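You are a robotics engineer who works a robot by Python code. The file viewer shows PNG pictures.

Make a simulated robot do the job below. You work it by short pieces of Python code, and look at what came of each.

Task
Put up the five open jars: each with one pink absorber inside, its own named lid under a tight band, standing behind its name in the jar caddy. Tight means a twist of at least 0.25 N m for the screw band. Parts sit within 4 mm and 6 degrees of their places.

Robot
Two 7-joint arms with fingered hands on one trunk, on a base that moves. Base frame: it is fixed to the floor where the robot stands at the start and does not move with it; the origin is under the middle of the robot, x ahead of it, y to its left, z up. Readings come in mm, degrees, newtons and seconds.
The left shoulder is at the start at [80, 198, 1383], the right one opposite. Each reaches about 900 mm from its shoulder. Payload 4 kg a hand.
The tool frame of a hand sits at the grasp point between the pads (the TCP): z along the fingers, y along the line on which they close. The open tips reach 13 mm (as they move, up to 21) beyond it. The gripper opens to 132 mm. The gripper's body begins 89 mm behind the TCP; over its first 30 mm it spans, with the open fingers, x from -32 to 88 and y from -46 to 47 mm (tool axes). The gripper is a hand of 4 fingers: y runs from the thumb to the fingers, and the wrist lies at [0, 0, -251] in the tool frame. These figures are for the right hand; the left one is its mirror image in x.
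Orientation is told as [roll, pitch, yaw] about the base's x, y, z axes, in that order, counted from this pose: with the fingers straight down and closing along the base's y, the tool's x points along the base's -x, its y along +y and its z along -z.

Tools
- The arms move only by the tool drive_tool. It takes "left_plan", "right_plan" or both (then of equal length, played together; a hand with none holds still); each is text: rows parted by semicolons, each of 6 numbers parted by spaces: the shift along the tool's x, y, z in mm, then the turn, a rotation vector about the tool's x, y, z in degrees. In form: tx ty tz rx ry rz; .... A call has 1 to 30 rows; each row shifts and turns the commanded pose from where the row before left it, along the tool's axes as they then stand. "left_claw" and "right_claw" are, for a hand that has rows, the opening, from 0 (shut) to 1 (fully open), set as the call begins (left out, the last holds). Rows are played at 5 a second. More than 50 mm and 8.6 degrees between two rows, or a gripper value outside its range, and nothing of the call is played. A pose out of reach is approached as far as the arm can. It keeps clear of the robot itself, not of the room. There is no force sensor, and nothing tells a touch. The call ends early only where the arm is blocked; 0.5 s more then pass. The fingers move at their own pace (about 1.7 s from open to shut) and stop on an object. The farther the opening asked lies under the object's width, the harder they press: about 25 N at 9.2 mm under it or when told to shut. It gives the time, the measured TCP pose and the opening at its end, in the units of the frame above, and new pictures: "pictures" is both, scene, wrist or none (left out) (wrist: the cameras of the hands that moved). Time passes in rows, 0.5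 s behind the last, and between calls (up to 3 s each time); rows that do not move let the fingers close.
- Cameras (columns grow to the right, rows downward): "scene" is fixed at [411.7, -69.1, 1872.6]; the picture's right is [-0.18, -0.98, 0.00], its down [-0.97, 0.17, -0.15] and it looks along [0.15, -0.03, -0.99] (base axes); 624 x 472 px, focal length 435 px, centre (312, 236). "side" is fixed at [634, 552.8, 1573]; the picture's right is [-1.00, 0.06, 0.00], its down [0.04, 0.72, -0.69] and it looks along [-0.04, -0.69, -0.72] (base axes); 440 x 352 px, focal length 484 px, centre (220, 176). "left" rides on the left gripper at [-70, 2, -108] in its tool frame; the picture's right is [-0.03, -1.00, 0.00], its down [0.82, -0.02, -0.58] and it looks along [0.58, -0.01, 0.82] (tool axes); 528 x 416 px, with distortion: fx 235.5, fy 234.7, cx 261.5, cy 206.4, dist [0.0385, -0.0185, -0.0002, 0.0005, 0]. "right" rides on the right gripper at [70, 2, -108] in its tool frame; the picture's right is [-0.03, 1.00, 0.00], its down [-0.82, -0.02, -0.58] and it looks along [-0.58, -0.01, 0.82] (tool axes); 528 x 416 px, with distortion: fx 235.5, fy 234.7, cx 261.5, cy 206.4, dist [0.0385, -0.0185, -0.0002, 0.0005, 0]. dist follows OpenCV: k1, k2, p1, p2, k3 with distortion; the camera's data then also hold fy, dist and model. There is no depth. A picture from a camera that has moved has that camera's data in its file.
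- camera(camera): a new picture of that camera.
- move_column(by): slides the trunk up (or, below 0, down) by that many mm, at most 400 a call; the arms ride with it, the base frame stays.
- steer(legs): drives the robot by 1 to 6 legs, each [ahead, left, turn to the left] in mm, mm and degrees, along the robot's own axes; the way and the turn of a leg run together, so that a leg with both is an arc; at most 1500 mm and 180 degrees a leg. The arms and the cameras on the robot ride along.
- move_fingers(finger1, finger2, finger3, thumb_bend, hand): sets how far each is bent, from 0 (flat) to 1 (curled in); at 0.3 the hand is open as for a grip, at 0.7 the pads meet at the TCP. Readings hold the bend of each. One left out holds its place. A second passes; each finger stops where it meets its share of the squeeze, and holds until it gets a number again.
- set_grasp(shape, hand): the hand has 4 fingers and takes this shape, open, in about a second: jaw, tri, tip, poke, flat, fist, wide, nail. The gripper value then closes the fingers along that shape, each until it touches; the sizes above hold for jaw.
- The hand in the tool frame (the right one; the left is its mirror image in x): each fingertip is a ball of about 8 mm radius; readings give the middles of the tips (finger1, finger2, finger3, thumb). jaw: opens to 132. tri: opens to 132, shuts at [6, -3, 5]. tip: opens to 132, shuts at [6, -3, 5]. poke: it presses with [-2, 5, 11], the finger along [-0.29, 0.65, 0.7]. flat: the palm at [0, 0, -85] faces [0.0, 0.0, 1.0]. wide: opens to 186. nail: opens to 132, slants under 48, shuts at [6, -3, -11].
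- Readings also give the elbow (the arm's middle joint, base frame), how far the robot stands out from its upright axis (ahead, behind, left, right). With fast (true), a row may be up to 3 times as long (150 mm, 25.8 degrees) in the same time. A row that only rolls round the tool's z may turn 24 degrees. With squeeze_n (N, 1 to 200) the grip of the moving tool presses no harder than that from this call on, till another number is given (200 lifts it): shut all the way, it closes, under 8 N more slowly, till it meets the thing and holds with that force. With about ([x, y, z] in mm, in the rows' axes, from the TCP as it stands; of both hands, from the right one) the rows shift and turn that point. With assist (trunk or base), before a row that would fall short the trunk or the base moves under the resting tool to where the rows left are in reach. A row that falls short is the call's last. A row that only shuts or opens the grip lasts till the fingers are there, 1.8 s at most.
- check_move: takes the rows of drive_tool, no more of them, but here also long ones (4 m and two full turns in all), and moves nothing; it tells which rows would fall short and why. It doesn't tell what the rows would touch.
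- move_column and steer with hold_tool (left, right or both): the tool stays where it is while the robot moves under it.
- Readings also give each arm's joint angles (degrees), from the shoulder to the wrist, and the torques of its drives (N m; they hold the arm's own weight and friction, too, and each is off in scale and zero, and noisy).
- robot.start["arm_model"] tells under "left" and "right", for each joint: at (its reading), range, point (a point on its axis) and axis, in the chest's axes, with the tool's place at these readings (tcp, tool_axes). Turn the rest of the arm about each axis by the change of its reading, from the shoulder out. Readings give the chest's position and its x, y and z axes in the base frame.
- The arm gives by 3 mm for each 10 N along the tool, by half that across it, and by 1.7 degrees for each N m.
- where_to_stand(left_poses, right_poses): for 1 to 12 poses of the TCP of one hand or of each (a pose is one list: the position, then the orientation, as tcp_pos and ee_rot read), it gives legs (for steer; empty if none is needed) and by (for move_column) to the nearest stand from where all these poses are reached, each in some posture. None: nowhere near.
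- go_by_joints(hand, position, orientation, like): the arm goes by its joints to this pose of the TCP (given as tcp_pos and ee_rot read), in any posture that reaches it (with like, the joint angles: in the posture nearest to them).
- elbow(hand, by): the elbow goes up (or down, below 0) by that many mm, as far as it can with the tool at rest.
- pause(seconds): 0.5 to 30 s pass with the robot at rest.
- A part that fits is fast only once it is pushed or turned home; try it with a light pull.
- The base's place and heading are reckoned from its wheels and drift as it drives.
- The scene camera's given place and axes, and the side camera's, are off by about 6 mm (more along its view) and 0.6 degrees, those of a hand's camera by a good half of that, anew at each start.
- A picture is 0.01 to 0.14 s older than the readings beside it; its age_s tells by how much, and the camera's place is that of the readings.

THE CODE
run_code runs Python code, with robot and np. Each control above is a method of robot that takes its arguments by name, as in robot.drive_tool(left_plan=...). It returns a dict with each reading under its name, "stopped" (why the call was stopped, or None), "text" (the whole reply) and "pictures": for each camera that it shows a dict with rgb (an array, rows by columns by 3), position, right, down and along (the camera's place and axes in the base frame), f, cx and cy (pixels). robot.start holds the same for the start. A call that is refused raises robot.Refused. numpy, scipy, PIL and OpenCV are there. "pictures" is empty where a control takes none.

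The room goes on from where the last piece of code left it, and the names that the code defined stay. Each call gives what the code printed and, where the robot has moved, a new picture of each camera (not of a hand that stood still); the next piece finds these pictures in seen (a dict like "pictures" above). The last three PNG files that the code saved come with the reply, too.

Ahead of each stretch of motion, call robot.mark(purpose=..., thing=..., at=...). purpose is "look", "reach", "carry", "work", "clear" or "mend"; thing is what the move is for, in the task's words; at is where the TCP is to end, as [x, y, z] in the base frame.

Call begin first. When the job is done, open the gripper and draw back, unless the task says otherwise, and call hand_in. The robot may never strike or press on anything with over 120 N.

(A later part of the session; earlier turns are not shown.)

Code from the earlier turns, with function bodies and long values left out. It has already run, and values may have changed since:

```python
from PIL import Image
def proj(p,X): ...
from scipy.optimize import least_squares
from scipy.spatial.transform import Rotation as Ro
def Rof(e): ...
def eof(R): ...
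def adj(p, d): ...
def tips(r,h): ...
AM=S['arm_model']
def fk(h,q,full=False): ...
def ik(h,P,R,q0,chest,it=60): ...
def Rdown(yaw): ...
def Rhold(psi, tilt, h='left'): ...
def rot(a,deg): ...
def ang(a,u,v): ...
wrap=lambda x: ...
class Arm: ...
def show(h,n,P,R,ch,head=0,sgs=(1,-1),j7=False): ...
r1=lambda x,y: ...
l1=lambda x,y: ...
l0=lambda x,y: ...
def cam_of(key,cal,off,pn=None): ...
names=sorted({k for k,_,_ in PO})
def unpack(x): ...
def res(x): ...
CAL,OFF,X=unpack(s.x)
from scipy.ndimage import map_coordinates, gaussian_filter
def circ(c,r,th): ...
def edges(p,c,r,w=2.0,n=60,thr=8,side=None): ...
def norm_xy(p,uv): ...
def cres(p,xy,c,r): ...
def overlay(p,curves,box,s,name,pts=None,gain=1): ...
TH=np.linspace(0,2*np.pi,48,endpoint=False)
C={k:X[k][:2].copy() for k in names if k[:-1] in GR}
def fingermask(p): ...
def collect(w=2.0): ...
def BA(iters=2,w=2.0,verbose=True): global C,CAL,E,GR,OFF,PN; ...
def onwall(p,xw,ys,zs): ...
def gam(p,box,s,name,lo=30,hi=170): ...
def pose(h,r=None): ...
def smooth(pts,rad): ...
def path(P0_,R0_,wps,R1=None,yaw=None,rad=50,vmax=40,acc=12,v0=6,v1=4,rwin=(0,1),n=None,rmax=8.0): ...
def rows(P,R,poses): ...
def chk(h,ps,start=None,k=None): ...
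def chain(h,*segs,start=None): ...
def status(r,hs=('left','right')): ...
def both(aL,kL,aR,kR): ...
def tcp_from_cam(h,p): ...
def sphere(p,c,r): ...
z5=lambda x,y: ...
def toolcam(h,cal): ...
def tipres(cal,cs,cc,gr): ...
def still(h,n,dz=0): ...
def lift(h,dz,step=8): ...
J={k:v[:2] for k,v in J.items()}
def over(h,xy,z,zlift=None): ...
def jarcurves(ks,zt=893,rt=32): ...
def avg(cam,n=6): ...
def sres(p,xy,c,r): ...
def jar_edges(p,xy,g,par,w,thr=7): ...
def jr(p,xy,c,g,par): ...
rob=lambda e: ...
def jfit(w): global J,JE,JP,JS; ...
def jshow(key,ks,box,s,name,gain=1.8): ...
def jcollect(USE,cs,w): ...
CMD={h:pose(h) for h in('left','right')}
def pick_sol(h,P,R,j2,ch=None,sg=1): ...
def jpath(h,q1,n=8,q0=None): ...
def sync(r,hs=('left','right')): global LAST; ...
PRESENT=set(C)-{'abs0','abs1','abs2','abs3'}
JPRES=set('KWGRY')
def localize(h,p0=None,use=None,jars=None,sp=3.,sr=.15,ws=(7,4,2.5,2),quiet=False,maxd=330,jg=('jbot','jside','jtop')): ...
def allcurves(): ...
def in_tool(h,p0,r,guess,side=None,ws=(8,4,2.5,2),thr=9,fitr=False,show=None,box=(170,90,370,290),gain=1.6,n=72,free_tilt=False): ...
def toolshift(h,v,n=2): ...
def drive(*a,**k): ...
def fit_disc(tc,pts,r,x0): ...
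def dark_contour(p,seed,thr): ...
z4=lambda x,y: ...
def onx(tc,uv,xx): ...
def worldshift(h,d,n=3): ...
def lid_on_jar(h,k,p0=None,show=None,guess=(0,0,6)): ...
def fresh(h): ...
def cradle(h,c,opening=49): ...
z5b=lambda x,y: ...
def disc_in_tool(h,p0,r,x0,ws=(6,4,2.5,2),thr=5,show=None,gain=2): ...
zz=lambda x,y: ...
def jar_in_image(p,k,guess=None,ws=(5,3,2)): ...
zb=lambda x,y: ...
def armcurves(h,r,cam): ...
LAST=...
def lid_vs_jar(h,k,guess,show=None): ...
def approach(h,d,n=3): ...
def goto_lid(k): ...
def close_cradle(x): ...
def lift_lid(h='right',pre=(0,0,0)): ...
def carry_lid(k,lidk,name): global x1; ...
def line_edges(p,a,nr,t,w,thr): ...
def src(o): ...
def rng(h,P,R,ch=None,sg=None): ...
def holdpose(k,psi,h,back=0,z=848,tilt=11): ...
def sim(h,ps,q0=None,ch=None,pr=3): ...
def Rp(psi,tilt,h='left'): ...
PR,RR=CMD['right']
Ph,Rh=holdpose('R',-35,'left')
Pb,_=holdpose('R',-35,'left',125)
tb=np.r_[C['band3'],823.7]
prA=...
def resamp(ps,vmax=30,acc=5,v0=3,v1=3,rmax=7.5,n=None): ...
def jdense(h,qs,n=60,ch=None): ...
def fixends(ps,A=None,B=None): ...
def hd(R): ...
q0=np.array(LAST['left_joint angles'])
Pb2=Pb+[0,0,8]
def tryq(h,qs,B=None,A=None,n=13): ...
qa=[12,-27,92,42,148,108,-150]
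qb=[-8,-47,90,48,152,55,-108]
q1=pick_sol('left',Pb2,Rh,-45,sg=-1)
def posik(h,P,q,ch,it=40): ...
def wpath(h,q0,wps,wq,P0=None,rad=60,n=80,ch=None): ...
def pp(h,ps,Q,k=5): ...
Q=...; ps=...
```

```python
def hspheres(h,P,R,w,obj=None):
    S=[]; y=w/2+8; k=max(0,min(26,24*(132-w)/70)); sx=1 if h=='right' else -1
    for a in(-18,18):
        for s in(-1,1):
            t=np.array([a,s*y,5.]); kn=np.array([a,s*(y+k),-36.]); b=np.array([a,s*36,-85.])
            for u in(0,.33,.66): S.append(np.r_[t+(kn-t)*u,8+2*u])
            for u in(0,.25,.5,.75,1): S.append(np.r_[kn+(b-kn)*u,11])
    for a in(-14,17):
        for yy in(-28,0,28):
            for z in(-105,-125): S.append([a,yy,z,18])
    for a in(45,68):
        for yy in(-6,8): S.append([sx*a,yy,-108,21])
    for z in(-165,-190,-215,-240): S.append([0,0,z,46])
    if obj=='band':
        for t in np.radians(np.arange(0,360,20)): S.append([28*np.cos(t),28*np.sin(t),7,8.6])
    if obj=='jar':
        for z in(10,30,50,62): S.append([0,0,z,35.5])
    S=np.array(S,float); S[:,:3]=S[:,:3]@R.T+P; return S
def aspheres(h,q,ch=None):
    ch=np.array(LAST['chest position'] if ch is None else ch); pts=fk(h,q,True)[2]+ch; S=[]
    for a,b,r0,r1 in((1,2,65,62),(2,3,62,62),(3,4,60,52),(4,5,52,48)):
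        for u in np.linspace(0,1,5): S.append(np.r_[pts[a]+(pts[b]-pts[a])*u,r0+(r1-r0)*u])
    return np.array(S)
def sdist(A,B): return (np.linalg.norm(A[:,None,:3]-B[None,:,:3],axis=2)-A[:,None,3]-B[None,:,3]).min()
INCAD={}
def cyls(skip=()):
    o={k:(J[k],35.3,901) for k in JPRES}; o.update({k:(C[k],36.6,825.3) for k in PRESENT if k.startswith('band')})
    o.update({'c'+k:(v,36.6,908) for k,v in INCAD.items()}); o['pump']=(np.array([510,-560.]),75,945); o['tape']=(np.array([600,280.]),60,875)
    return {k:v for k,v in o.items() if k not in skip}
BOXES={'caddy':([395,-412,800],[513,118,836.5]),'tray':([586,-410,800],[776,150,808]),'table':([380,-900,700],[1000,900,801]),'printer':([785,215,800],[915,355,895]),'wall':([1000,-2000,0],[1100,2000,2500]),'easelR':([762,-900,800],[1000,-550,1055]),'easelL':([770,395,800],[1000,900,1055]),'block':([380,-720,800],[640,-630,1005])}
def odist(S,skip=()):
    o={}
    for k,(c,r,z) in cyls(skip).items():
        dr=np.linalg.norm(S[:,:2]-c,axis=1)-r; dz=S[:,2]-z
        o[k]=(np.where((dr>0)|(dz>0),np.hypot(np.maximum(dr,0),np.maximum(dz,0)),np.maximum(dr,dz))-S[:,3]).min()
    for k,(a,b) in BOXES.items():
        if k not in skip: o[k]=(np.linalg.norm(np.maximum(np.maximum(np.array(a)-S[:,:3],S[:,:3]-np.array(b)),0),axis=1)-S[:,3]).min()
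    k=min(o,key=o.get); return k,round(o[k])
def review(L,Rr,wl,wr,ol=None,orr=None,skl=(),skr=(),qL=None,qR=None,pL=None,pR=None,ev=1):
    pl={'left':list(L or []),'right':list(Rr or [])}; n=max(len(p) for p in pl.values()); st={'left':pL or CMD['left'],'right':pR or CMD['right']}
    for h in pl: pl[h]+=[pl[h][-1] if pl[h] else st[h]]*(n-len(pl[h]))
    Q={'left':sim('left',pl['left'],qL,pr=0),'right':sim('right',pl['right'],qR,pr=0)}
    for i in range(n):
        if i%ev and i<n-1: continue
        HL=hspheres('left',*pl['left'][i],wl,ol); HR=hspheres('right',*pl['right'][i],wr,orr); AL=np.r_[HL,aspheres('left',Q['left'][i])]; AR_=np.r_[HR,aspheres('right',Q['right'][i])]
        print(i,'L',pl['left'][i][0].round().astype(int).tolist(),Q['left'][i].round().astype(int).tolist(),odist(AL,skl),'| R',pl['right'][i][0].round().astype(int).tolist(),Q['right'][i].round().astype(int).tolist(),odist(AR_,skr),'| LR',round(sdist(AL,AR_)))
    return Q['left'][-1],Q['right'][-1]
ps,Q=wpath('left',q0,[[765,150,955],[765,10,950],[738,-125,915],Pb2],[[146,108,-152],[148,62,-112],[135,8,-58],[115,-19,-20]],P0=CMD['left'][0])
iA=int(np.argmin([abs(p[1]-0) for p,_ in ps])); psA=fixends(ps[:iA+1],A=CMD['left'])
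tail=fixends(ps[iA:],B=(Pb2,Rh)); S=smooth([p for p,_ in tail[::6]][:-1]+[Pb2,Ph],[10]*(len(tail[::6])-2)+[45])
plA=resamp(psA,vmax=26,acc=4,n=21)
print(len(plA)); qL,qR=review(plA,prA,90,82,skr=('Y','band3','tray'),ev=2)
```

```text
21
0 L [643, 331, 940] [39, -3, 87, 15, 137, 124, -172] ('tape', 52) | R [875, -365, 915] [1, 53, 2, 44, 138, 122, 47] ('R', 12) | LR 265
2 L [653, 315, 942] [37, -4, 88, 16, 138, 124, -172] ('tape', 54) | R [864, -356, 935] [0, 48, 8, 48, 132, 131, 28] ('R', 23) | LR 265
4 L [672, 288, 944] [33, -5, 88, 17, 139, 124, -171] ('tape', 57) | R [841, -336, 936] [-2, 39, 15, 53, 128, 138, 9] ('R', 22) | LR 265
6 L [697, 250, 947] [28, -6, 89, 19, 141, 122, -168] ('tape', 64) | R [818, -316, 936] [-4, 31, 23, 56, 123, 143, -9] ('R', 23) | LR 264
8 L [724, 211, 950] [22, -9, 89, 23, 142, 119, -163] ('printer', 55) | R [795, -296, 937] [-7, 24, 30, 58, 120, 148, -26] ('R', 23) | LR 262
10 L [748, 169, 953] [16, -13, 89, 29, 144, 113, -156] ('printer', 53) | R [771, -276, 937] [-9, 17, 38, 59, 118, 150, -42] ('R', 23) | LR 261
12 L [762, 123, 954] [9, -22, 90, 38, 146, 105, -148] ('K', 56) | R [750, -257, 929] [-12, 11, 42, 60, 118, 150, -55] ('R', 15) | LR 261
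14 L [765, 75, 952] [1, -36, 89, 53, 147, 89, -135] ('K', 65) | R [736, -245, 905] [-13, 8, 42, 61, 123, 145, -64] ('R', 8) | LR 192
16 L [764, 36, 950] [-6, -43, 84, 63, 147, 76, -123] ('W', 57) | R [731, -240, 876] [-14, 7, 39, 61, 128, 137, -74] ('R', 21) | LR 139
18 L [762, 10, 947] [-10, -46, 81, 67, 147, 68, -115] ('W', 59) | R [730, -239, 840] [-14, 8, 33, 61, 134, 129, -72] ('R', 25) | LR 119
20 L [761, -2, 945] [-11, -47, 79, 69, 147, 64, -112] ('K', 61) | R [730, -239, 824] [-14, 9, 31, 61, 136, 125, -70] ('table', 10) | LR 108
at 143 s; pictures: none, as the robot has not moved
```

```python
prA=path(PR,RR,[PR+[0,0,30],np.r_[tb[:2]+[-3,3],942],np.r_[tb[:2],870],tb],yaw=130,R1=Rdown(130),rwin=(.03,.9),vmax=30,acc=6,rad=[14,45,25],v0=5,v1=2)
plA=resamp(psA,vmax=26,acc=4,n=len(prA))
qL,qR=review(plA,prA,90,82,skr=('Y','band3','tray','table'),ev=2)
tail=fixends(ps[iA:],B=(Pb2,Rh))
from scipy.spatial.transform import Slerp
def roundtail(tail,Pend,Rend,rad=45):
    P=np.array([p for p,_ in tail]); s=np.r_[0,np.cumsum(np.linalg.norm(np.diff(P,axis=0),axis=1))]
    i0=int(np.searchsorted(s,s[-1]-rad)); u=(Pend-P[-1]); Lz=np.linalg.norm(u); p2=P[-1]+u/Lz*rad
    sl=Slerp([0,1],Ro.from_matrix([tail[i0][1],Rend])); out=list(tail[:i0])
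    for t in np.linspace(0,1,16): out.append(((1-t)**2*P[i0]+2*t*(1-t)*P[-1]+t*t*p2,sl(min(1,t*1.15)).as_matrix()))
    for t in np.linspace(0,1,12)[1:]: out.append((p2+(Pend-p2)*t,Rend))
    return out
dB=roundtail(tail,Ph,Rh); plB=resamp(dB,vmax=26,acc=4,v1=2,rmax=6)
print(len(plB)); print(chk('left',plA+plB)); 
print(robot.check_move(left_plan=rows(*CMD['left'],plA[2::3]+plA[-1:]+plB))['text'])
hov=np.r_[J['R'],922]
prB=path(*prA[-1],[tb+[0,0,110],np.r_[J['R'],933],hov],yaw=85,R1=Rdown(215),rwin=(.1,.95),vmax=26,acc=6,rad=[28,14],v0=4,v1=2)
print(len(prB)); review([plA[-1]]*3+plB,prB,90,65,orr='band',skl=('R','band3'),skr=('band3','tray','table'),qL=qL,qR=qR)
```

```text
0 L [643, 331, 940] [39, -3, 87, 15, 137, 124, -172] ('tape', 52) | R [875, -365, 915] [1, 53, 2, 44, 138, 122, 47] ('R', 12) | LR 265
2 L [653, 315, 942] [37, -4, 88, 16, 138, 124, -172] ('tape', 54) | R [865, -356, 938] [0, 48, 8, 48, 132, 131, 29] ('R', 25) | LR 265
4 L [672, 288, 944] [33, -5, 88, 17, 139, 124, -171] ('tape', 57) | R [839, -334, 938] [-2, 39, 16, 54, 127, 139, 10] ('R', 24) | LR 265
6 L [697, 250, 947] [28, -6, 89, 19, 141, 122, -168] ('tape', 64) | R [814, -312, 939] [-5, 31, 24, 57, 122, 145, -8] ('R', 26) | LR 264
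8 L [724, 211, 950] [22, -9, 89, 23, 142, 119, -163] ('printer', 55) | R [789, -290, 940] [-7, 23, 32, 59, 118, 150, -24] ('R', 26) | LR 262
10 L [748, 169, 953] [16, -13, 89, 29, 144, 113, -156] ('printer', 53) | R [763, -267, 941] [-10, 15, 40, 59, 116, 153, -39] ('R', 27) | LR 260
12 L [762, 123, 954] [9, -22, 90, 38, 146, 105, -148] ('K', 56) | R [738, -246, 935] [-13, 9, 46, 60, 116, 153, -52] ('R', 24) | LR 256
14 L [765, 75, 952] [1, -36, 89, 53, 147, 89, -135] ('K', 65) | R [729, -237, 906] [-15, 7, 43, 62, 122, 146, -60] ('R', 17) | LR 187
16 L [764, 36, 950] [-6, -43, 84, 63, 147, 76, -123] ('W', 57) | R [730, -238, 872] [-14, 7, 39, 61, 129, 137, -69] ('R', 18) | LR 141
18 L [762, 10, 947] [-10, -46, 81, 67, 147, 68, -115] ('W', 59) | R [730, -239, 839] [-14, 8, 34, 61, 134, 129, -72] ('R', 25) | LR 119
20 L [761, -2, 945] [-11, -47, 79, 69, 147, 64, -112] ('K', 61) | R [730, -239, 824] [-14, 9, 31, 60, 136, 125, -69] ('R', 19) | LR 108
19
left 40 2 every row is in reach
every row is in reach
left fingertips at the last pose, as now bent (base frame): [[862.0, -237.0, 866.0], [856.0, -233.0, 831.0], [811.0, -297.0, 831.0], [817.0, -301.0, 866.0]]
every row is in reach
left fingertips at the last pose, as now bent (base frame): [[862.0, -237.0, 866.0], [856.0, -233.0, 831.0], [810.0, -297.0, 831.0], [817.0, -301.0, 867.0]]
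15
0 L [761, -2, 945] [-11, -47, 79, 69, 147, 64, -112] ('K', 61) | R [730, -239, 830] [-14, 9, 32, 60, 135, 127, -70] ('R', 24) | LR 107
1 L [761, -2, 945] [-11, -47, 79, 69, 147, 64, -112] ('K', 61) | R [730, -239, 843] [-14, 8, 34, 61, 133, 129, -72] ('R', 25) | LR 108
2 L [761, -2, 945] [-11, -47, 79, 69, 147, 64, -112] ('K', 61) | R [730, -239, 859] [-14, 7, 38, 60, 131, 133, -81] ('R', 32) | LR 102
3 L [760, -7, 944] [-12, -47, 78, 70, 147, 62, -110] ('K', 62) | R [730, -239, 875] [-14, 6, 41, 59, 129, 136, -91] ('R', 37) | LR 89
4 L [759, -15, 942] [-13, -48, 77, 71, 147, 59, -108] ('K', 63) | R [730, -239, 892] [-14, 5, 46, 58, 127, 139, -101] ('R', 37) | LR 72
5 L [757, -27, 940] [-15, -48, 74, 72, 147, 55, -104] ('G', 60) | R [730, -239, 909] [-14, 4, 50, 56, 125, 142, -111] ('R', 37) | LR 55
6 L [755, -41, 937] [-17, -49, 72, 74, 147, 49, -99] ('G', 57) | R [735, -240, 924] [-14, 5, 54, 53, 123, 144, -120] ('R', 35) | LR 43
7 L [751, -59, 932] [-19, -49, 68, 75, 146, 42, -94] ('G', 56) | R [748, -244, 933] [-13, 8, 54, 49, 124, 143, -128] ('R', 28) | LR 40
8 L [747, -79, 927] [-20, -48, 64, 76, 146, 34, -87] ('W', 59) | R [764, -248, 933] [-12, 11, 52, 45, 126, 140, -134] ('R', 19) | LR 40
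9 L [743, -100, 920] [-21, -46, 59, 76, 147, 25, -82] ('band2', 57) | R [780, -252, 933] [-12, 16, 50, 42, 128, 137, -141] ('R', 17) | LR 39
10 L [740, -121, 913] [-22, -44, 56, 74, 151, 16, -79] ('band2', 52) | R [796, -256, 933] [-11, 20, 47, 38, 130, 134, -147] ('R', 17) | LR 40
11 L [737, -141, 905] [-22, -45, 58, 68, 163, 7, -84] ('G', 48) | R [812, -261, 933] [-10, 25, 44, 35, 133, 131, -153] ('R', 17) | LR 48
12 L [735, -162, 896] [-22, -51, 80, 40, 162, -9, -72] ('G', 39) | R [827, -265, 933] [-9, 29, 41, 31, 135, 127, -159] ('R', 16) | LR 61
13 L [738, -185, 885] [-23, -47, 83, 29, 156, -16, -63] ('G', 32) | R [835, -267, 927] [-9, 32, 38, 30, 136, 125, -160] ('R', 10) | LR 65
14 L [751, -205, 876] [-22, -39, 82, 19, 150, -22, -53] ('G', 27) | R [835, -267, 922] [-9, 32, 37, 30, 137, 124, -159] ('R', 5) | LR 56
15 L [769, -220, 869] [-22, -30, 77, 15, 149, -24, -51] ('G', 19) | R [835, -267, 922] [-9, 32, 37, 30, 137, 124, -159] ('R', 5) | LR 40
16 L [786, -233, 863] [-23, -23, 71, 14, 150, -24, -52] ('G', 10) | R [835, -267, 922] [-9, 32, 37, 30, 137, 124, -159] ('R', 5) | LR 31
17 L [801, -243, 858] [-24, -17, 66, 13, 152, -24, -54] ('G', 7) | R [835, -267, 922] [-9, 32, 37, 30, 137, 124, -159] ('R', 5) | LR 31
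18 L [813, -251, 855] [-24, -12, 61, 12, 153, -24, -55] ('G', 7) | R [835, -267, 922] [-9, 32, 37, 30, 137, 124, -159] ('R', 5) | LR 24
19 L [822, -258, 852] [-24, -8, 58, 12, 155, -24, -56] ('G', 10) | R [835, -267, 922] [-9, 32, 37, 30, 137, 124, -159] ('R', 5) | LR 15
20 L [828, -262, 850] [-25, -5, 55, 11, 156, -24, -57] ('band2', 12) | R [835, -267, 922] [-9, 32, 37, 30, 137, 124, -159] ('R', 5) | LR 10
21 L [831, -264, 849] [-25, -4, 54, 11, 156, -24, -58] ('band2', 11) | R [835, -267, 922] [-9, 32, 37, 30, 137, 124, -159] ('R', 5) | LR 7
at 143 s; pictures: scene, side
```

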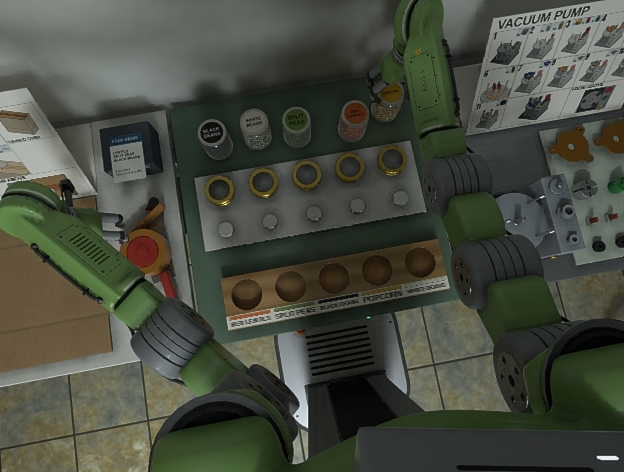

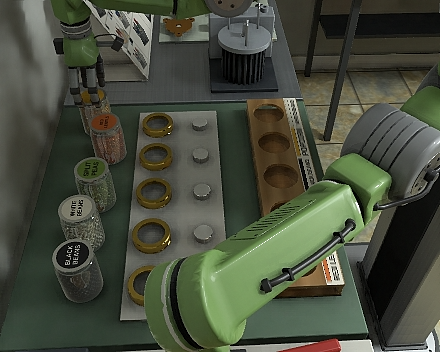

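```python
def hspheres(h,P,R,w,obj=None):
    S=[]; y=w/2+8; k=max(0,min(25,22*(132-w)/70)); sx=1 if h=='right' else -1
    for a in(-18,18):
        for s in(-1,1):
            t=np.array([a,s*y,5.]); kn=np.array([a,s*(y+k),-36.]); b=np.array([a,s*36,-85.])
            for u in(0,.33,.66): S.append(np.r_[t+(kn-t)*u,8+2*u])
            for u in(0,.25,.5,.75,1): S.append(np.r_[kn+(b-kn)*u,10.5])
    for a in(-14,17):
        for yy in(-28,0,28):
            for z in(-105,-125): S.append([a,yy,z,18])
    for yy in(-6,8): S+=[[sx*82,yy,-125,22],[sx*52,yy,-115,19]]
    for z in(-165,-190,-215,-240): S.append([0,0,z,46])
    if obj=='band':
        for t in np.radians(np.arange(0,360,20)): S.append([28*np.cos(t),28*np.sin(t),7,8.6])
    if obj=='jar':
        for z in(10,30,50,62): S.append([0,0,z,35.5])
    S=np.array(S,float); S[:,:3]=S[:,:3]@R.T+P; return S
Lp=[plA[9],plA[-1]]+plB[1::2]+plB[-1:]
Rp_=[prA[12],prA[-1],prB[5],prB[-1]]; Rp_+=[Rp_[-1]]*(len(Lp)-len(Rp_))
turn=[(np.r_[J['R'],897],Rdown(215-a)) for a in np.arange(0,321,20)]
Lp+=[Lp[-1]]*len(turn); Rp_+=turn; print(len(Lp))
print(robot.check_move(left_plan=rows(*CMD['left'],Lp),right_plan=rows(*CMD['right'],Rp_))['text'])
print([round(sdist(hspheres('left',Ph,Rh,70),hspheres('right',*t,65))) for t in turn])
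```

```text
29
every row is in reach
left fingertips at the last pose, as now bent (base frame): [[862.0, -237.0, 866.0], [856.0, -233.0, 831.0], [811.0, -297.0, 831.0], [817.0, -301.0, 866.0]]
right fingertips at the last pose, as now bent (base frame): [[876.0, -258.0, 892.0], [867.0, -293.0, 892.0], [793.0, -273.0, 892.0], [803.0, -238.0, 892.0]]
[16, 9, 8, 8, 8, 8, 9, 16, 19, 16, 9, 8, 8, 8, 8, 9, 16]
at 143 s; pictures: scene, side
```

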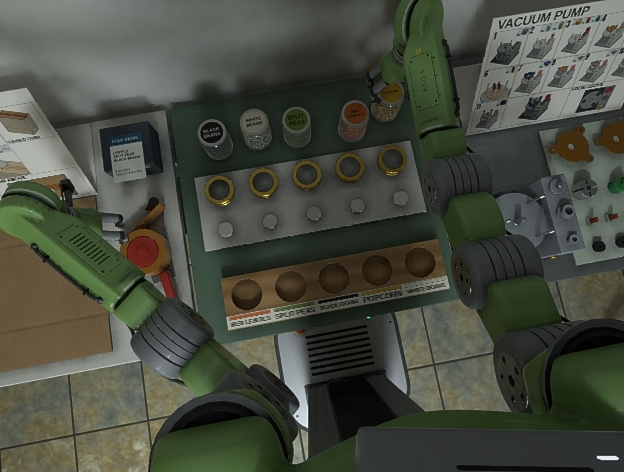

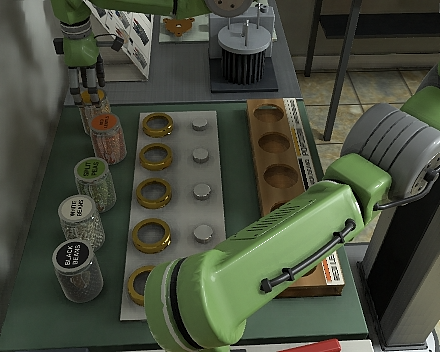

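```python
robot.mark(purpose="reach",thing="screw band for the red lentils jar",at=tb.tolist())
print(robot.check_move(left_plan=rows(*CMD['left'],plA),right_plan=rows(*CMD['right'],prA))['text'].split('\n')[0])
r=drive(plA,prA,lc=90,rc=82,squeeze_n=12)
```

```text
every row is in reach
t 148.3 stopped None chest [195.6, -159.0, 1321.5]
  left [760.6, -2.0, 945.4] [25.5, -43.1, -29.7] err [-0.1, 0.3, 0.6] [-0.21, 0.0, -0.08] w 89.2 
    q [-11.0, -42.0, 70.4, 76.6, 146.6, 68.3, -114.7] tq [0.15, 5.89, 9.7, 7.88, -0.09, -0.89, -0.2] 
    tips [[-18.9, 53.1, 5.9], [17.9, 53.0, 6.0], [18.6, -53.2, 5.1], [-17.5, -52.9, 6.5]]
  right [728.8, -241.0, 824.5] [0.1, -0.1, 129.8] err [-1.2, -2.2, 0.8] [0.01, 0.14, -0.2] w 80.3 
    q [-14.5, 8.1, 34.1, 58.5, 135.7, 125.5, -69.7] tq [0.02, 9.25, 9.9, 8.01, -0.08, -0.02, 0.05] 
    tips [[18.3, 49.3, 4.3], [-17.8, 48.8, 5.0], [-18.1, -48.9, 5.4], [18.6, -49.0, 5.4]]
at 148 s; pictures: scene, right, left, side
```

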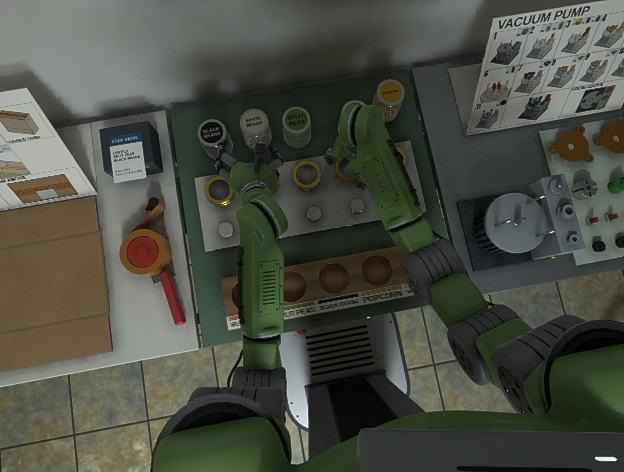

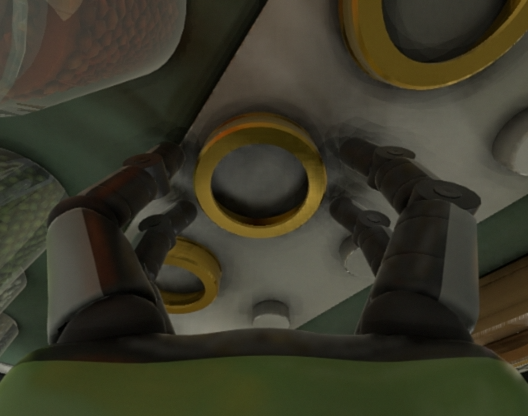

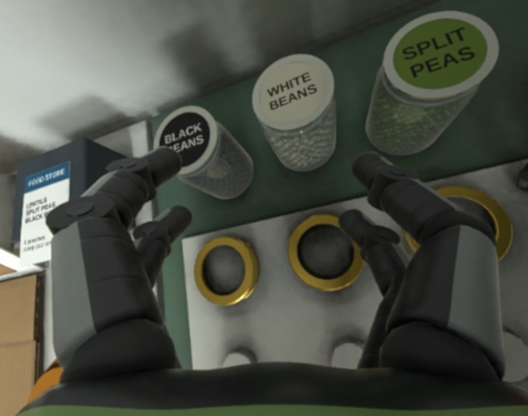

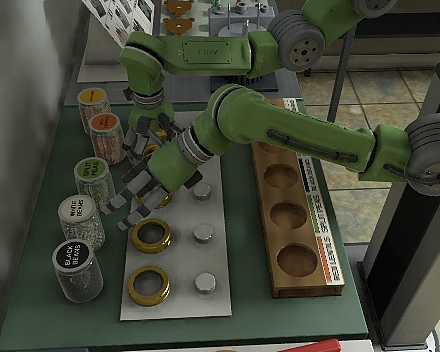

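```python
p0=fresh('right'); T,p,e=localize('right',p0); R0=tcp_from_cam('right',p0)[1]
g=R0.T@(np.r_[C['band3'],825.16]-T); print('expected',g.round(1))
c=in_tool('right',p0,26.64,g,side=-1,ws=(3,2,1.5),show='a.png',gain=2.5,box=(170,90,350,260))
Image.fromarray(np.clip(p0['rgb']*2.5,0,255).astype(np.uint8)).crop((180,95,345,250)).resize((165*6,155*6),Image.BICUBIC).save('b.png')
```

```text
right true tcp [ 728.9 -239.5  824.3] rot [2.3000e-01 1.0000e-01 1.2954e+02] true-read [-1.15 -0.6   0.75 -0.02  0.03 -0.14] true-cmd [-1.1 -0.8  0.6] sd [0.18 0.12 0.22]
    [('band3', '', 22, 22), ('band2', '', 19, 18), ('band4', '', 11, 9), ('G', 'jbot', 10, 6), ('G', 'jside', 4, 4), ('W', 'jbot', 6, 4), ('W', 'jside', 3, 3)]
expected [ 0.1 -1.3 -0.8]
right in tool [ 0.78 -1.23 -2.49] tilt [ 0. -0.] pts 27 27
at 148 s; pictures: a.png, b.png
```

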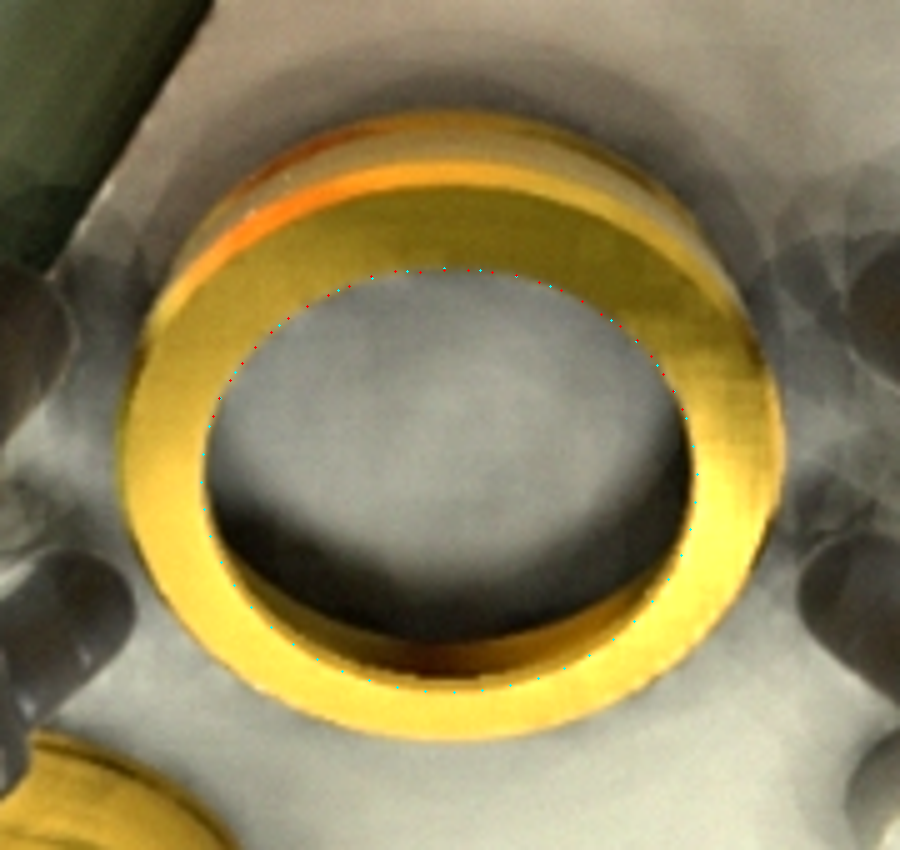

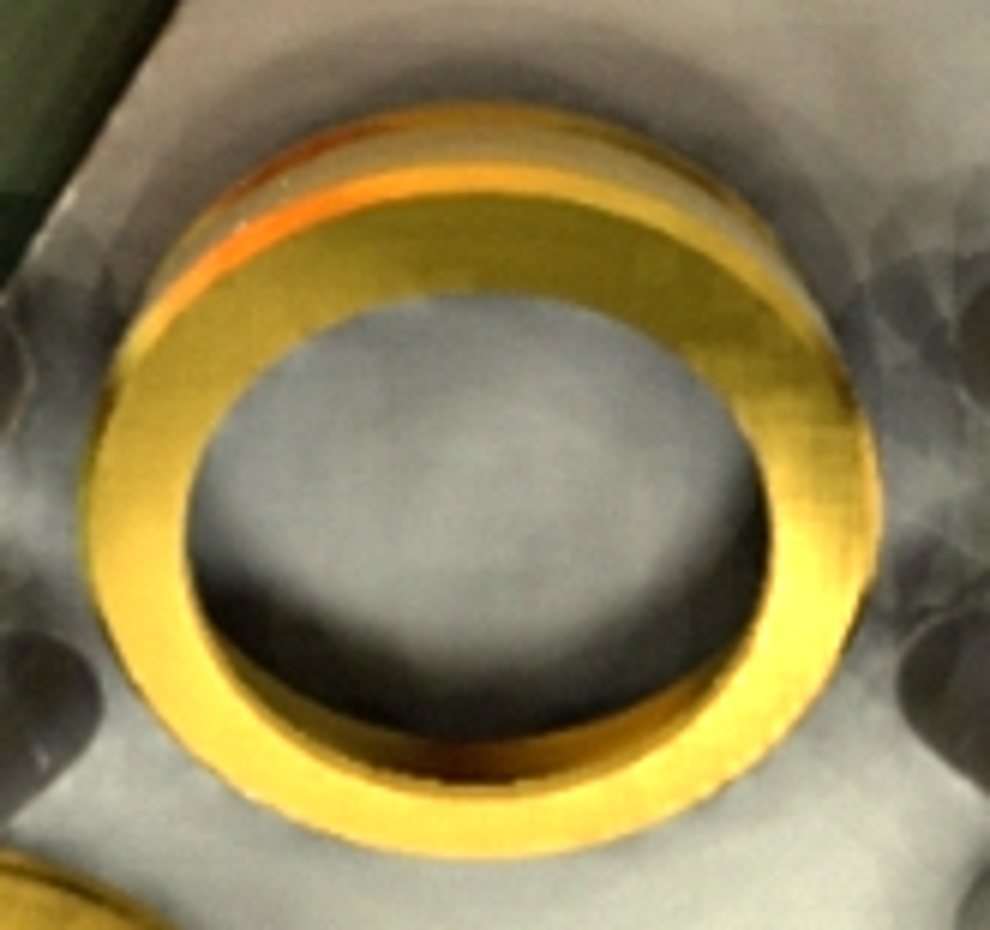

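```python
pband0=p0; Tband0=T; pbandcam=p
ps_=toolshift('right',[0.4,-1.2,0.4],2)
r=drive(None,ps_+ps_[-1:]*2,rc=50,squeeze_n=14)
```

```text
t 149.9 stopped None chest [195.5, -159.0, 1321.5]
  right [733.1, -238.5, 823.0] [0.1, -0.1, 129.8] err [1.9, -0.2, -0.3] [-0.04, -0.13, 129.48] w 58.4 
    q [-14.6, 9.0, 33.6, 57.8, 136.0, 125.1, -69.3] tq [-0.13, 8.95, 9.81, 7.87, -0.03, -0.14, 0.06] 
    tips [[17.6, 37.8, 5.1], [-17.9, 37.1, 5.5], [-17.8, -37.7, 4.2], [19.2, -37.4, 5.3]]
at 150 s; pictures: scene, right, side
```

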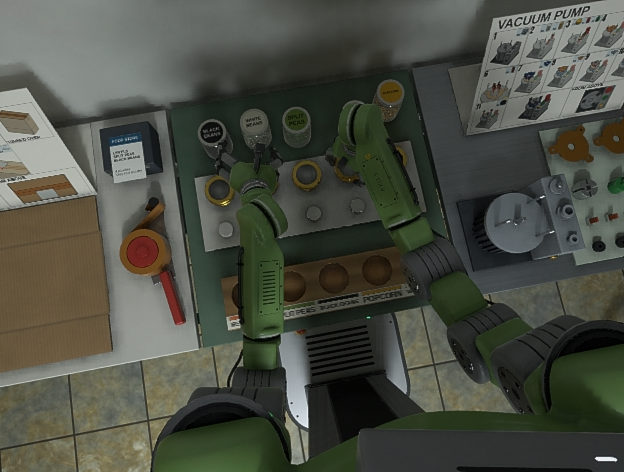

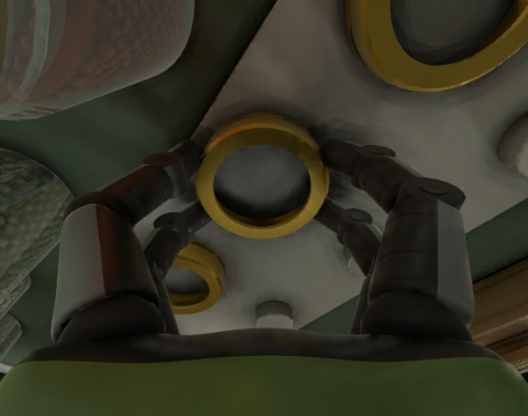

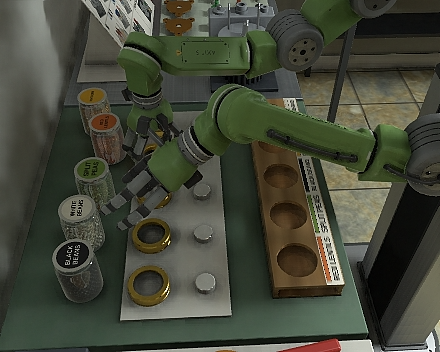

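```python
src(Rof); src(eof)
import types
used=set()
for k,v in list(globals().items()):
    if isinstance(v,types.FunctionType) and v.__globals__ is globals():
        def names(co):
            s=set(co.co_names)
            for c_ in co.co_consts:
                if isinstance(c_,types.CodeType): s|=names(c_)
            return s
        if k in('Rof','eof','pose','proj','adj','ray','norm_xy','edges','line_edges','sres','rob','circ','cam_of','toolcam','tcp_from_cam','fk','ik','rot','ang','wrap','localize','in_tool','disc_in_tool','jar_in_image','jar_edges','overlay','gam','up','status','_drive','path','smooth','rows','chk'):
            used|={n for n in names(v.__code__) if n in globals() and not callable(globals()[n]) and not isinstance(globals()[n],types.ModuleType)}
print(used)
R0=np.diag([-1.,1,-1]); print(eof(CMD['right'][1]),CMD['right'][0]); status(LAST)
```

```text
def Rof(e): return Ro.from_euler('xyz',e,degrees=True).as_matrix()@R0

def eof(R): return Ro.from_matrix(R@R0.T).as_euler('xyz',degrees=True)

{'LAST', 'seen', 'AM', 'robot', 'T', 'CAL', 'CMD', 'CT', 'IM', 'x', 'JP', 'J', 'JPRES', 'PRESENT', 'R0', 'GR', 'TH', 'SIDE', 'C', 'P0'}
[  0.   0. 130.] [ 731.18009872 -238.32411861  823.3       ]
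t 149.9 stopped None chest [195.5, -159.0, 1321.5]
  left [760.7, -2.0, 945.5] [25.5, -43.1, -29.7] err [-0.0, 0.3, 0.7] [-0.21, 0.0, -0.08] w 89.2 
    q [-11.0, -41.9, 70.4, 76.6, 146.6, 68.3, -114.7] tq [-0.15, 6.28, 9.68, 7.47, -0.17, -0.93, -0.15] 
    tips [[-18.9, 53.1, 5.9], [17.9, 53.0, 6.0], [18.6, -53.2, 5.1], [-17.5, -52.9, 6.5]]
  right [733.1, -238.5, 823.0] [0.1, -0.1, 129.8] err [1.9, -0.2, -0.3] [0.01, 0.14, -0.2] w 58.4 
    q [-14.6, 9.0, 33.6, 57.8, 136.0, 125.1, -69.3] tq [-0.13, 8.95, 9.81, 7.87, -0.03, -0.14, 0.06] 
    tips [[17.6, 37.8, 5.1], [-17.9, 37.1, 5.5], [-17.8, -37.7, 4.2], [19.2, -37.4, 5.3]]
at 150 s; pictures: none, as the robot has not moved
```

```python
def ring_pts(cam,img,x,r,dz,th,w,thr=5):
    Rx=Ro.from_rotvec(np.radians([x[3],x[4],0])); ring=lambda th:x[:3]+Rx.apply(np.c_[r*np.cos(th),r*np.sin(th),0*th+dz])
    a=proj(cam,ring(th)); t=proj(cam,ring(th+.01))-a; t/=np.linalg.norm(t,axis=1)[:,None]; nr=np.c_[t[:,1],-t[:,0]]; s=np.arange(-w-1,w+1.01,.25); pts=[]
    for i in range(len(th)):
        pr=0
        for k in(-.8,0,.8):
            q=a[i]+k*t[i]+s[:,None]*nr[i]; pr=pr+np.stack([map_coordinates(img[...,j],[q[:,1],q[:,0]],order=1) for j in range(3)],1)/3
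        g=np.linalg.norm(pr[6:]-pr[:-6],axis=1); ss=s[3:-3]; j=g.argmax()
        if g[j]>thr and 0<j<len(g)-1:
            wt=np.clip(g-0.6*g[j],0,None)*(np.abs(ss-ss[j])<=1); pts.append(a[i]+nr[i]*(wt@ss/wt.sum()))
    return np.array(pts).reshape(-1,2)
def ring_res(cam,pts,x,r,dz):
    if not len(pts): return np.zeros(0)
    xy=norm_xy(cam,pts); d=xy[:,:1]*cam['right']+xy[:,1:]*cam['down']+cam['along']
    n=Ro.from_rotvec(np.radians([x[3],x[4],0])).apply([0,0,1.]); c=x[:3]+n*dz; t=((c-cam['position'])@n)/(d@n)
    return np.linalg.norm(cam['position']+d*t[:,None]-c,axis=1)-r
def arc(h,a0,a1,n): return np.radians(np.linspace(a0,a1,n))+(0 if h=='right' else np.pi)
tc=toolcam('right',CAL); img=pband0['rgb'].astype(float)
BM={'in':[26.64,0,-75,75,30],'far':[35.8,1.5,100,260,30],'top':[34,0,-60,60,20],'bot':[35.8,17,-35,35,14]}
x=np.array([0.5,-1.25,-1.8,0,0])
for w in(3,2,1.5):
    E={k:ring_pts(tc,img,x,v[0],v[1],arc('right',*v[2:]),w) for k,v in BM.items()}
    f=lambda y:np.concatenate([ring_res(tc,E['in'],np.r_[y[:3],0,0],26.64,0),ring_res(tc,E['far'],np.r_[y[:3],0,0],y[3],y[4]),ring_res(tc,E['top'],np.r_[y[:3],0,0],y[5],0),ring_res(tc,E['bot'],np.r_[y[:3],0,0],y[3],y[6]),[(y[2]+1)*.5]])
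    s_=least_squares(f,np.r_[x[:3],BM['far'][:2],BM['top'][0],BM['bot'][1]],loss='soft_l1',f_scale=.2); y=s_.x
    x[:3]=y[:3]; BM['far'][:2]=y[3:5]; BM['top'][0]=y[5]; BM['bot'][:2]=y[3],y[6]
    print(y.round(2),np.abs(s_.fun).mean().round(3),{k:len(v) for k,v in E.items()})
tc['rgb']=pband0['rgb']
overlay(tc,[x[:3]+np.c_[v[0]*np.cos(TH),v[0]*np.sin(TH),0*TH+v[1]] for v in BM.values()],(170,90,350,260),5,'a.png',np.concatenate(list(E.values())),2.2)
```

```text
[ 0.5  -1.27 -1.63 34.67 -0.53 34.56 21.56] 0.135 {'in': 30, 'far': 30, 'top': 18, 'bot': 14}
[ 0.5  -1.26 -1.64 34.67 -0.53 34.56 20.88] 0.133 {'in': 30, 'far': 30, 'top': 18, 'bot': 14}
[ 0.49 -1.27 -1.61 34.85 -0.33 34.57 18.74] 0.068 {'in': 30, 'far': 30, 'top': 19, 'bot': 9}
at 150 s; pictures: a.png
```

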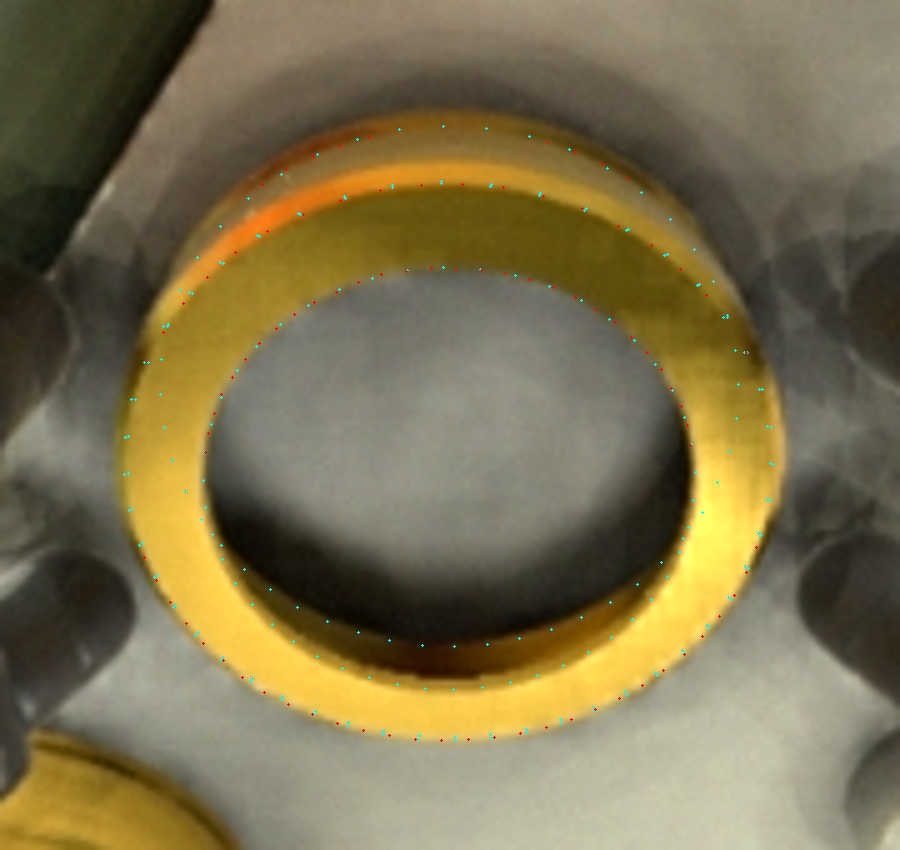

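```python
BM={'in':[26.64,0,-80,80,30],'far':[34.85,-.33,115,245,26],'top':[34.57,0,-50,50,16]}
def band_in_tool(h,p0,x0,ws=(3,2,1.5),show=None,gain=2.2,quiet=False):
    tc=toolcam(h,CAL); tc['rgb']=p0['rgb']; img=p0['rgb'].astype(float); x=np.array(x0,float)
    for w in ws:
        E={k:ring_pts(tc,img,x,v[0],v[1],arc(h,*v[2:]),w if k!='top' else min(w,1.5)) for k,v in BM.items()}
        s=least_squares(lambda y:np.concatenate([ring_res(tc,E[k],y,v[0],v[1]) for k,v in BM.items()]+[y[3:]*.02]),x,loss='soft_l1',f_scale=.15); x=s.x
    if not quiet: print(h,'band',x.round(2),'res',np.abs(s.fun).mean().round(3),[len(v) for v in E.values()])
    if show:
        Rx=Ro.from_rotvec(np.radians([x[3],x[4],0]))
        overlay(tc,[x[:3]+Rx.apply(np.c_[v[0]*np.cos(TH),v[0]*np.sin(TH),0*TH+v[1]]) for v in BM.values()],(165,70,365,260),5,show,np.concatenate(list(E.values())),gain)
    return x
band_in_tool('right',pband0,[.5,-1.3,-1.6,0,0])
xb=band_in_tool('right',fresh('right'),[0,0,-2,0,0],show='a.png')
```

```text
right band [ 0.52 -1.26 -1.67  0.12  0.1 ] res 0.063 [30, 26, 16]
right band [ 0.14 -0.02 -1.91 -0.07  0.05] res 0.056 [30, 26, 14]
at 150 s; pictures: a.png
```

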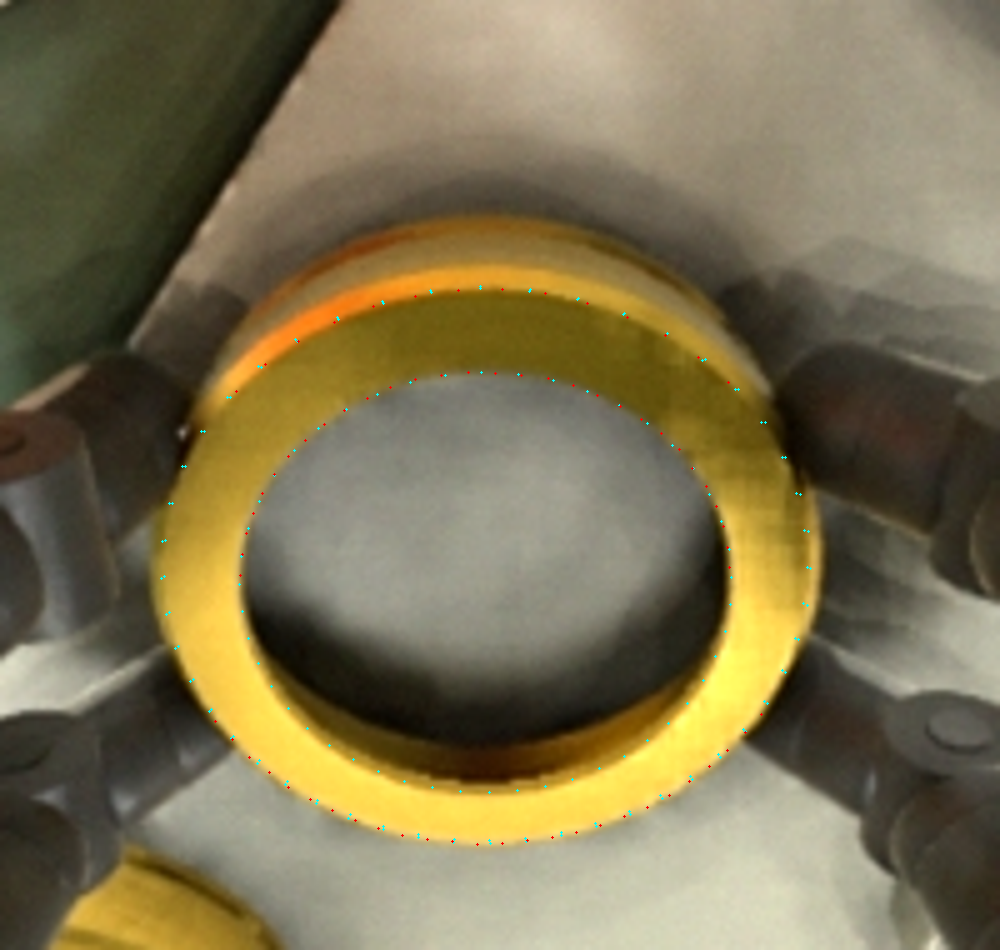

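```python
Ph,Rh=holdpose('R',-35,'left',z=847); lat=np.array([np.cos(np.radians(55)),np.sin(np.radians(55)),0])
Pb3=holdpose('R',-35,'left',125,z=847)[0]+[0,0,8]-lat*9
tail=fixends(ps[iA:],A=CMD['left'],B=(Pb3,Rh)); dB=roundtail(tail,Ph,Rh); plB=[CMD['left']]*3+resamp(dB,vmax=26,acc=4,v1=2,rmax=6)
hov=np.r_[J['R'],918.5]; Pn=CMD['right'][0]
prB=path(*CMD['right'],[Pn+[0,0,108],np.r_[J['R'],931],hov],yaw=88,R1=Rdown(218),rwin=(.1,.95),vmax=26,acc=6,rad=[26,14],v0=4,v1=2)
PRESENT.discard('band3')
review(plB,prB,88,60,orr='band',skl=('R',),skr=('tray','table'))
print(robot.check_move(left_plan=rows(*CMD['left'],plB),right_plan=rows(*CMD['right'],prB+prB[-1:]*(len(plB)-len(prB))))['text'].split('\n')[0])
```

```text
0 L [761, -2, 945] [-11, -42, 70, 76, 146, 68, -115] ('K', 62) | R [731, -238, 830] [-15, 8, 35, 58, 135, 126, -70] ('R', 25) | LR 109
1 L [761, -2, 945] [-11, -42, 70, 76, 146, 68, -115] ('K', 62) | R [731, -238, 843] [-15, 8, 37, 58, 133, 129, -72] ('R', 25) | LR 109
2 L [761, -2, 945] [-11, -42, 70, 76, 146, 68, -115] ('K', 62) | R [731, -238, 859] [-15, 7, 40, 58, 131, 133, -81] ('R', 32) | LR 105
3 L [760, -7, 944] [-12, -42, 70, 77, 147, 67, -113] ('K', 62) | R [731, -238, 875] [-15, 6, 44, 57, 129, 136, -91] ('R', 36) | LR 92
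4 L [759, -15, 942] [-13, -43, 68, 78, 147, 64, -111] ('K', 64) | R [731, -238, 892] [-15, 5, 48, 55, 127, 138, -101] ('R', 36) | LR 76
5 L [757, -27, 940] [-15, -43, 66, 80, 147, 59, -107] ('G', 60) | R [731, -238, 908] [-14, 4, 52, 53, 125, 141, -111] ('R', 36) | LR 59
6 L [754, -43, 936] [-17, -44, 63, 81, 147, 54, -102] ('G', 57) | R [736, -240, 923] [-14, 5, 56, 50, 124, 143, -120] ('R', 34) | LR 47
7 L [750, -61, 932] [-19, -44, 60, 82, 147, 46, -97] ('G', 57) | R [750, -243, 931] [-13, 8, 56, 46, 125, 142, -128] ('R', 26) | LR 42
8 L [745, -82, 926] [-21, -44, 56, 83, 147, 38, -90] ('W', 61) | R [765, -248, 931] [-12, 12, 54, 43, 127, 139, -135] ('R', 16) | LR 41
9 L [741, -104, 920] [-22, -42, 51, 83, 148, 29, -84] ('band2', 57) | R [781, -252, 931] [-12, 16, 52, 39, 129, 136, -141] ('R', 15) | LR 39
10 L [737, -125, 913] [-23, -41, 48, 81, 152, 20, -81] ('band2', 52) | R [797, -256, 931] [-11, 20, 49, 36, 131, 133, -148] ('R', 15) | LR 41
11 L [733, -147, 904] [-23, -40, 47, 77, 162, 11, -84] ('G', 49) | R [813, -261, 931] [-10, 25, 46, 32, 133, 129, -155] ('R', 14) | LR 50
12 L [730, -169, 895] [-23, -51, 80, 42, 162, -9, -73] ('G', 43) | R [828, -265, 930] [-9, 30, 42, 29, 136, 126, -161] ('R', 14) | LR 65
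13 L [733, -191, 884] [-24, -47, 82, 32, 157, -15, -63] ('band2', 35) | R [835, -267, 923] [-9, 32, 39, 28, 137, 123, -162] ('R', 7) | LR 69
14 L [746, -210, 875] [-23, -40, 82, 21, 150, -21, -54] ('band2', 27) | R [835, -267, 918] [-9, 32, 38, 28, 138, 122, -161] ('R', 2) | LR 55
15 L [765, -225, 868] [-23, -31, 78, 16, 149, -23, -51] ('band2', 23) | R [835, -267, 918] [-9, 32, 38, 28, 138, 122, -161] ('R', 2) | LR 38
16 L [784, -236, 862] [-23, -24, 72, 14, 150, -23, -52] ('G', 16) | R [835, -267, 918] [-9, 32, 38, 28, 138, 122, -161] ('R', 2) | LR 29
17 L [800, -245, 857] [-24, -18, 67, 13, 151, -23, -54] ('G', 12) | R [835, -267, 918] [-9, 32, 38, 28, 138, 122, -161] ('R', 2) | LR 29
18 L [812, -253, 854] [-24, -13, 62, 12, 153, -23, -55] ('G', 11) | R [835, -267, 918] [-9, 32, 38, 28, 138, 122, -161] ('R', 2) | LR 32
19 L [822, -258, 851] [-24, -9, 58, 12, 154, -23, -55] ('G', 13) | R [835, -267, 918] [-9, 32, 38, 28, 138, 122, -161] ('R', 2) | LR 28
20 L [828, -262, 849] [-24, -6, 56, 11, 154, -23, -56] ('band2', 12) | R [835, -267, 918] [-9, 32, 38, 28, 138, 122, -161] ('R', 2) | LR 20
21 L [831, -264, 848] [-24, -4, 54, 11, 155, -23, -56] ('band2', 10) | R [835, -267, 918] [-9, 32, 38, 28, 138, 122, -161] ('R', 2) | LR 17
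every row is in reach
at 150 s; pictures: scene, side
```

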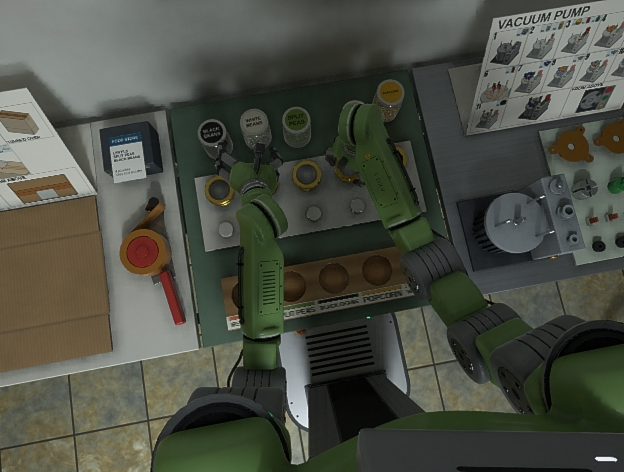

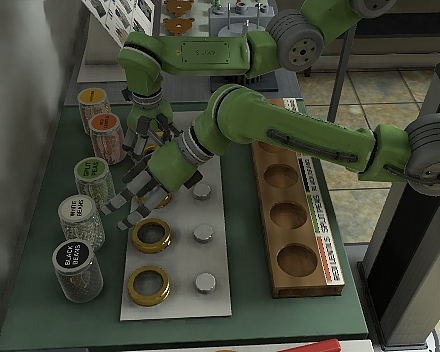

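```python
plB=[CMD['left']]*3+resamp(tail,vmax=22,acc=4,v1=3,rmax=5); print(len(plB),len(prB))
prB[-1]=(np.r_[J['R'],919.5],prB[-1][1])
t=robot.check_move(left_plan=rows(*CMD['left'],plB),right_plan=rows(*CMD['right'],(prB+prB[-1:]*30)[:len(plB)]))['text'].split('\n')[0]; print(t)
if 'every row' in t and len(plB)>=len(prB):
    robot.mark(purpose="carry",thing="screw band for the red lentils jar",at=hov.tolist())
    r=drive(plB,prB)
```

```text
18 15
every row is in reach
t 154.0 stopped None chest [195.9, -157.8, 1333.2]
  left [725.0, -200.5, 881.3] [-0.8, -79.3, -34.4] err [-0.5, 0.5, 1.5] [-0.29, -0.16, -0.19] w 89.2 
    q [-21.3, -44.2, 79.2, 28.9, 143.2, -23.3, -45.7] tq [-0.15, 5.94, 9.61, 7.25, 0.28, -0.75, -0.28] 
    tips [[-18.9, 53.1, 5.9], [17.9, 53.0, 6.0], [18.6, -53.2, 5.1], [-17.5, -52.9, 6.5]]
  right [834.2, -267.4, 920.0] [-0.1, 0.2, -141.9] err [-1.0, -0.6, 0.5] [0.2, -0.1, 0.1] w 58.4 
    q [-9.2, 32.5, 34.5, 32.7, 137.3, 123.3, -161.8] tq [0.04, 12.59, 11.1, 8.13, -0.05, 0.03, 0.05] 
    tips [[17.6, 37.8, 5.1], [-17.9, 37.1, 5.5], [-17.8, -37.7, 4.2], [19.2, -37.4, 5.3]]
at 154 s; pictures: scene, right, left, side
```

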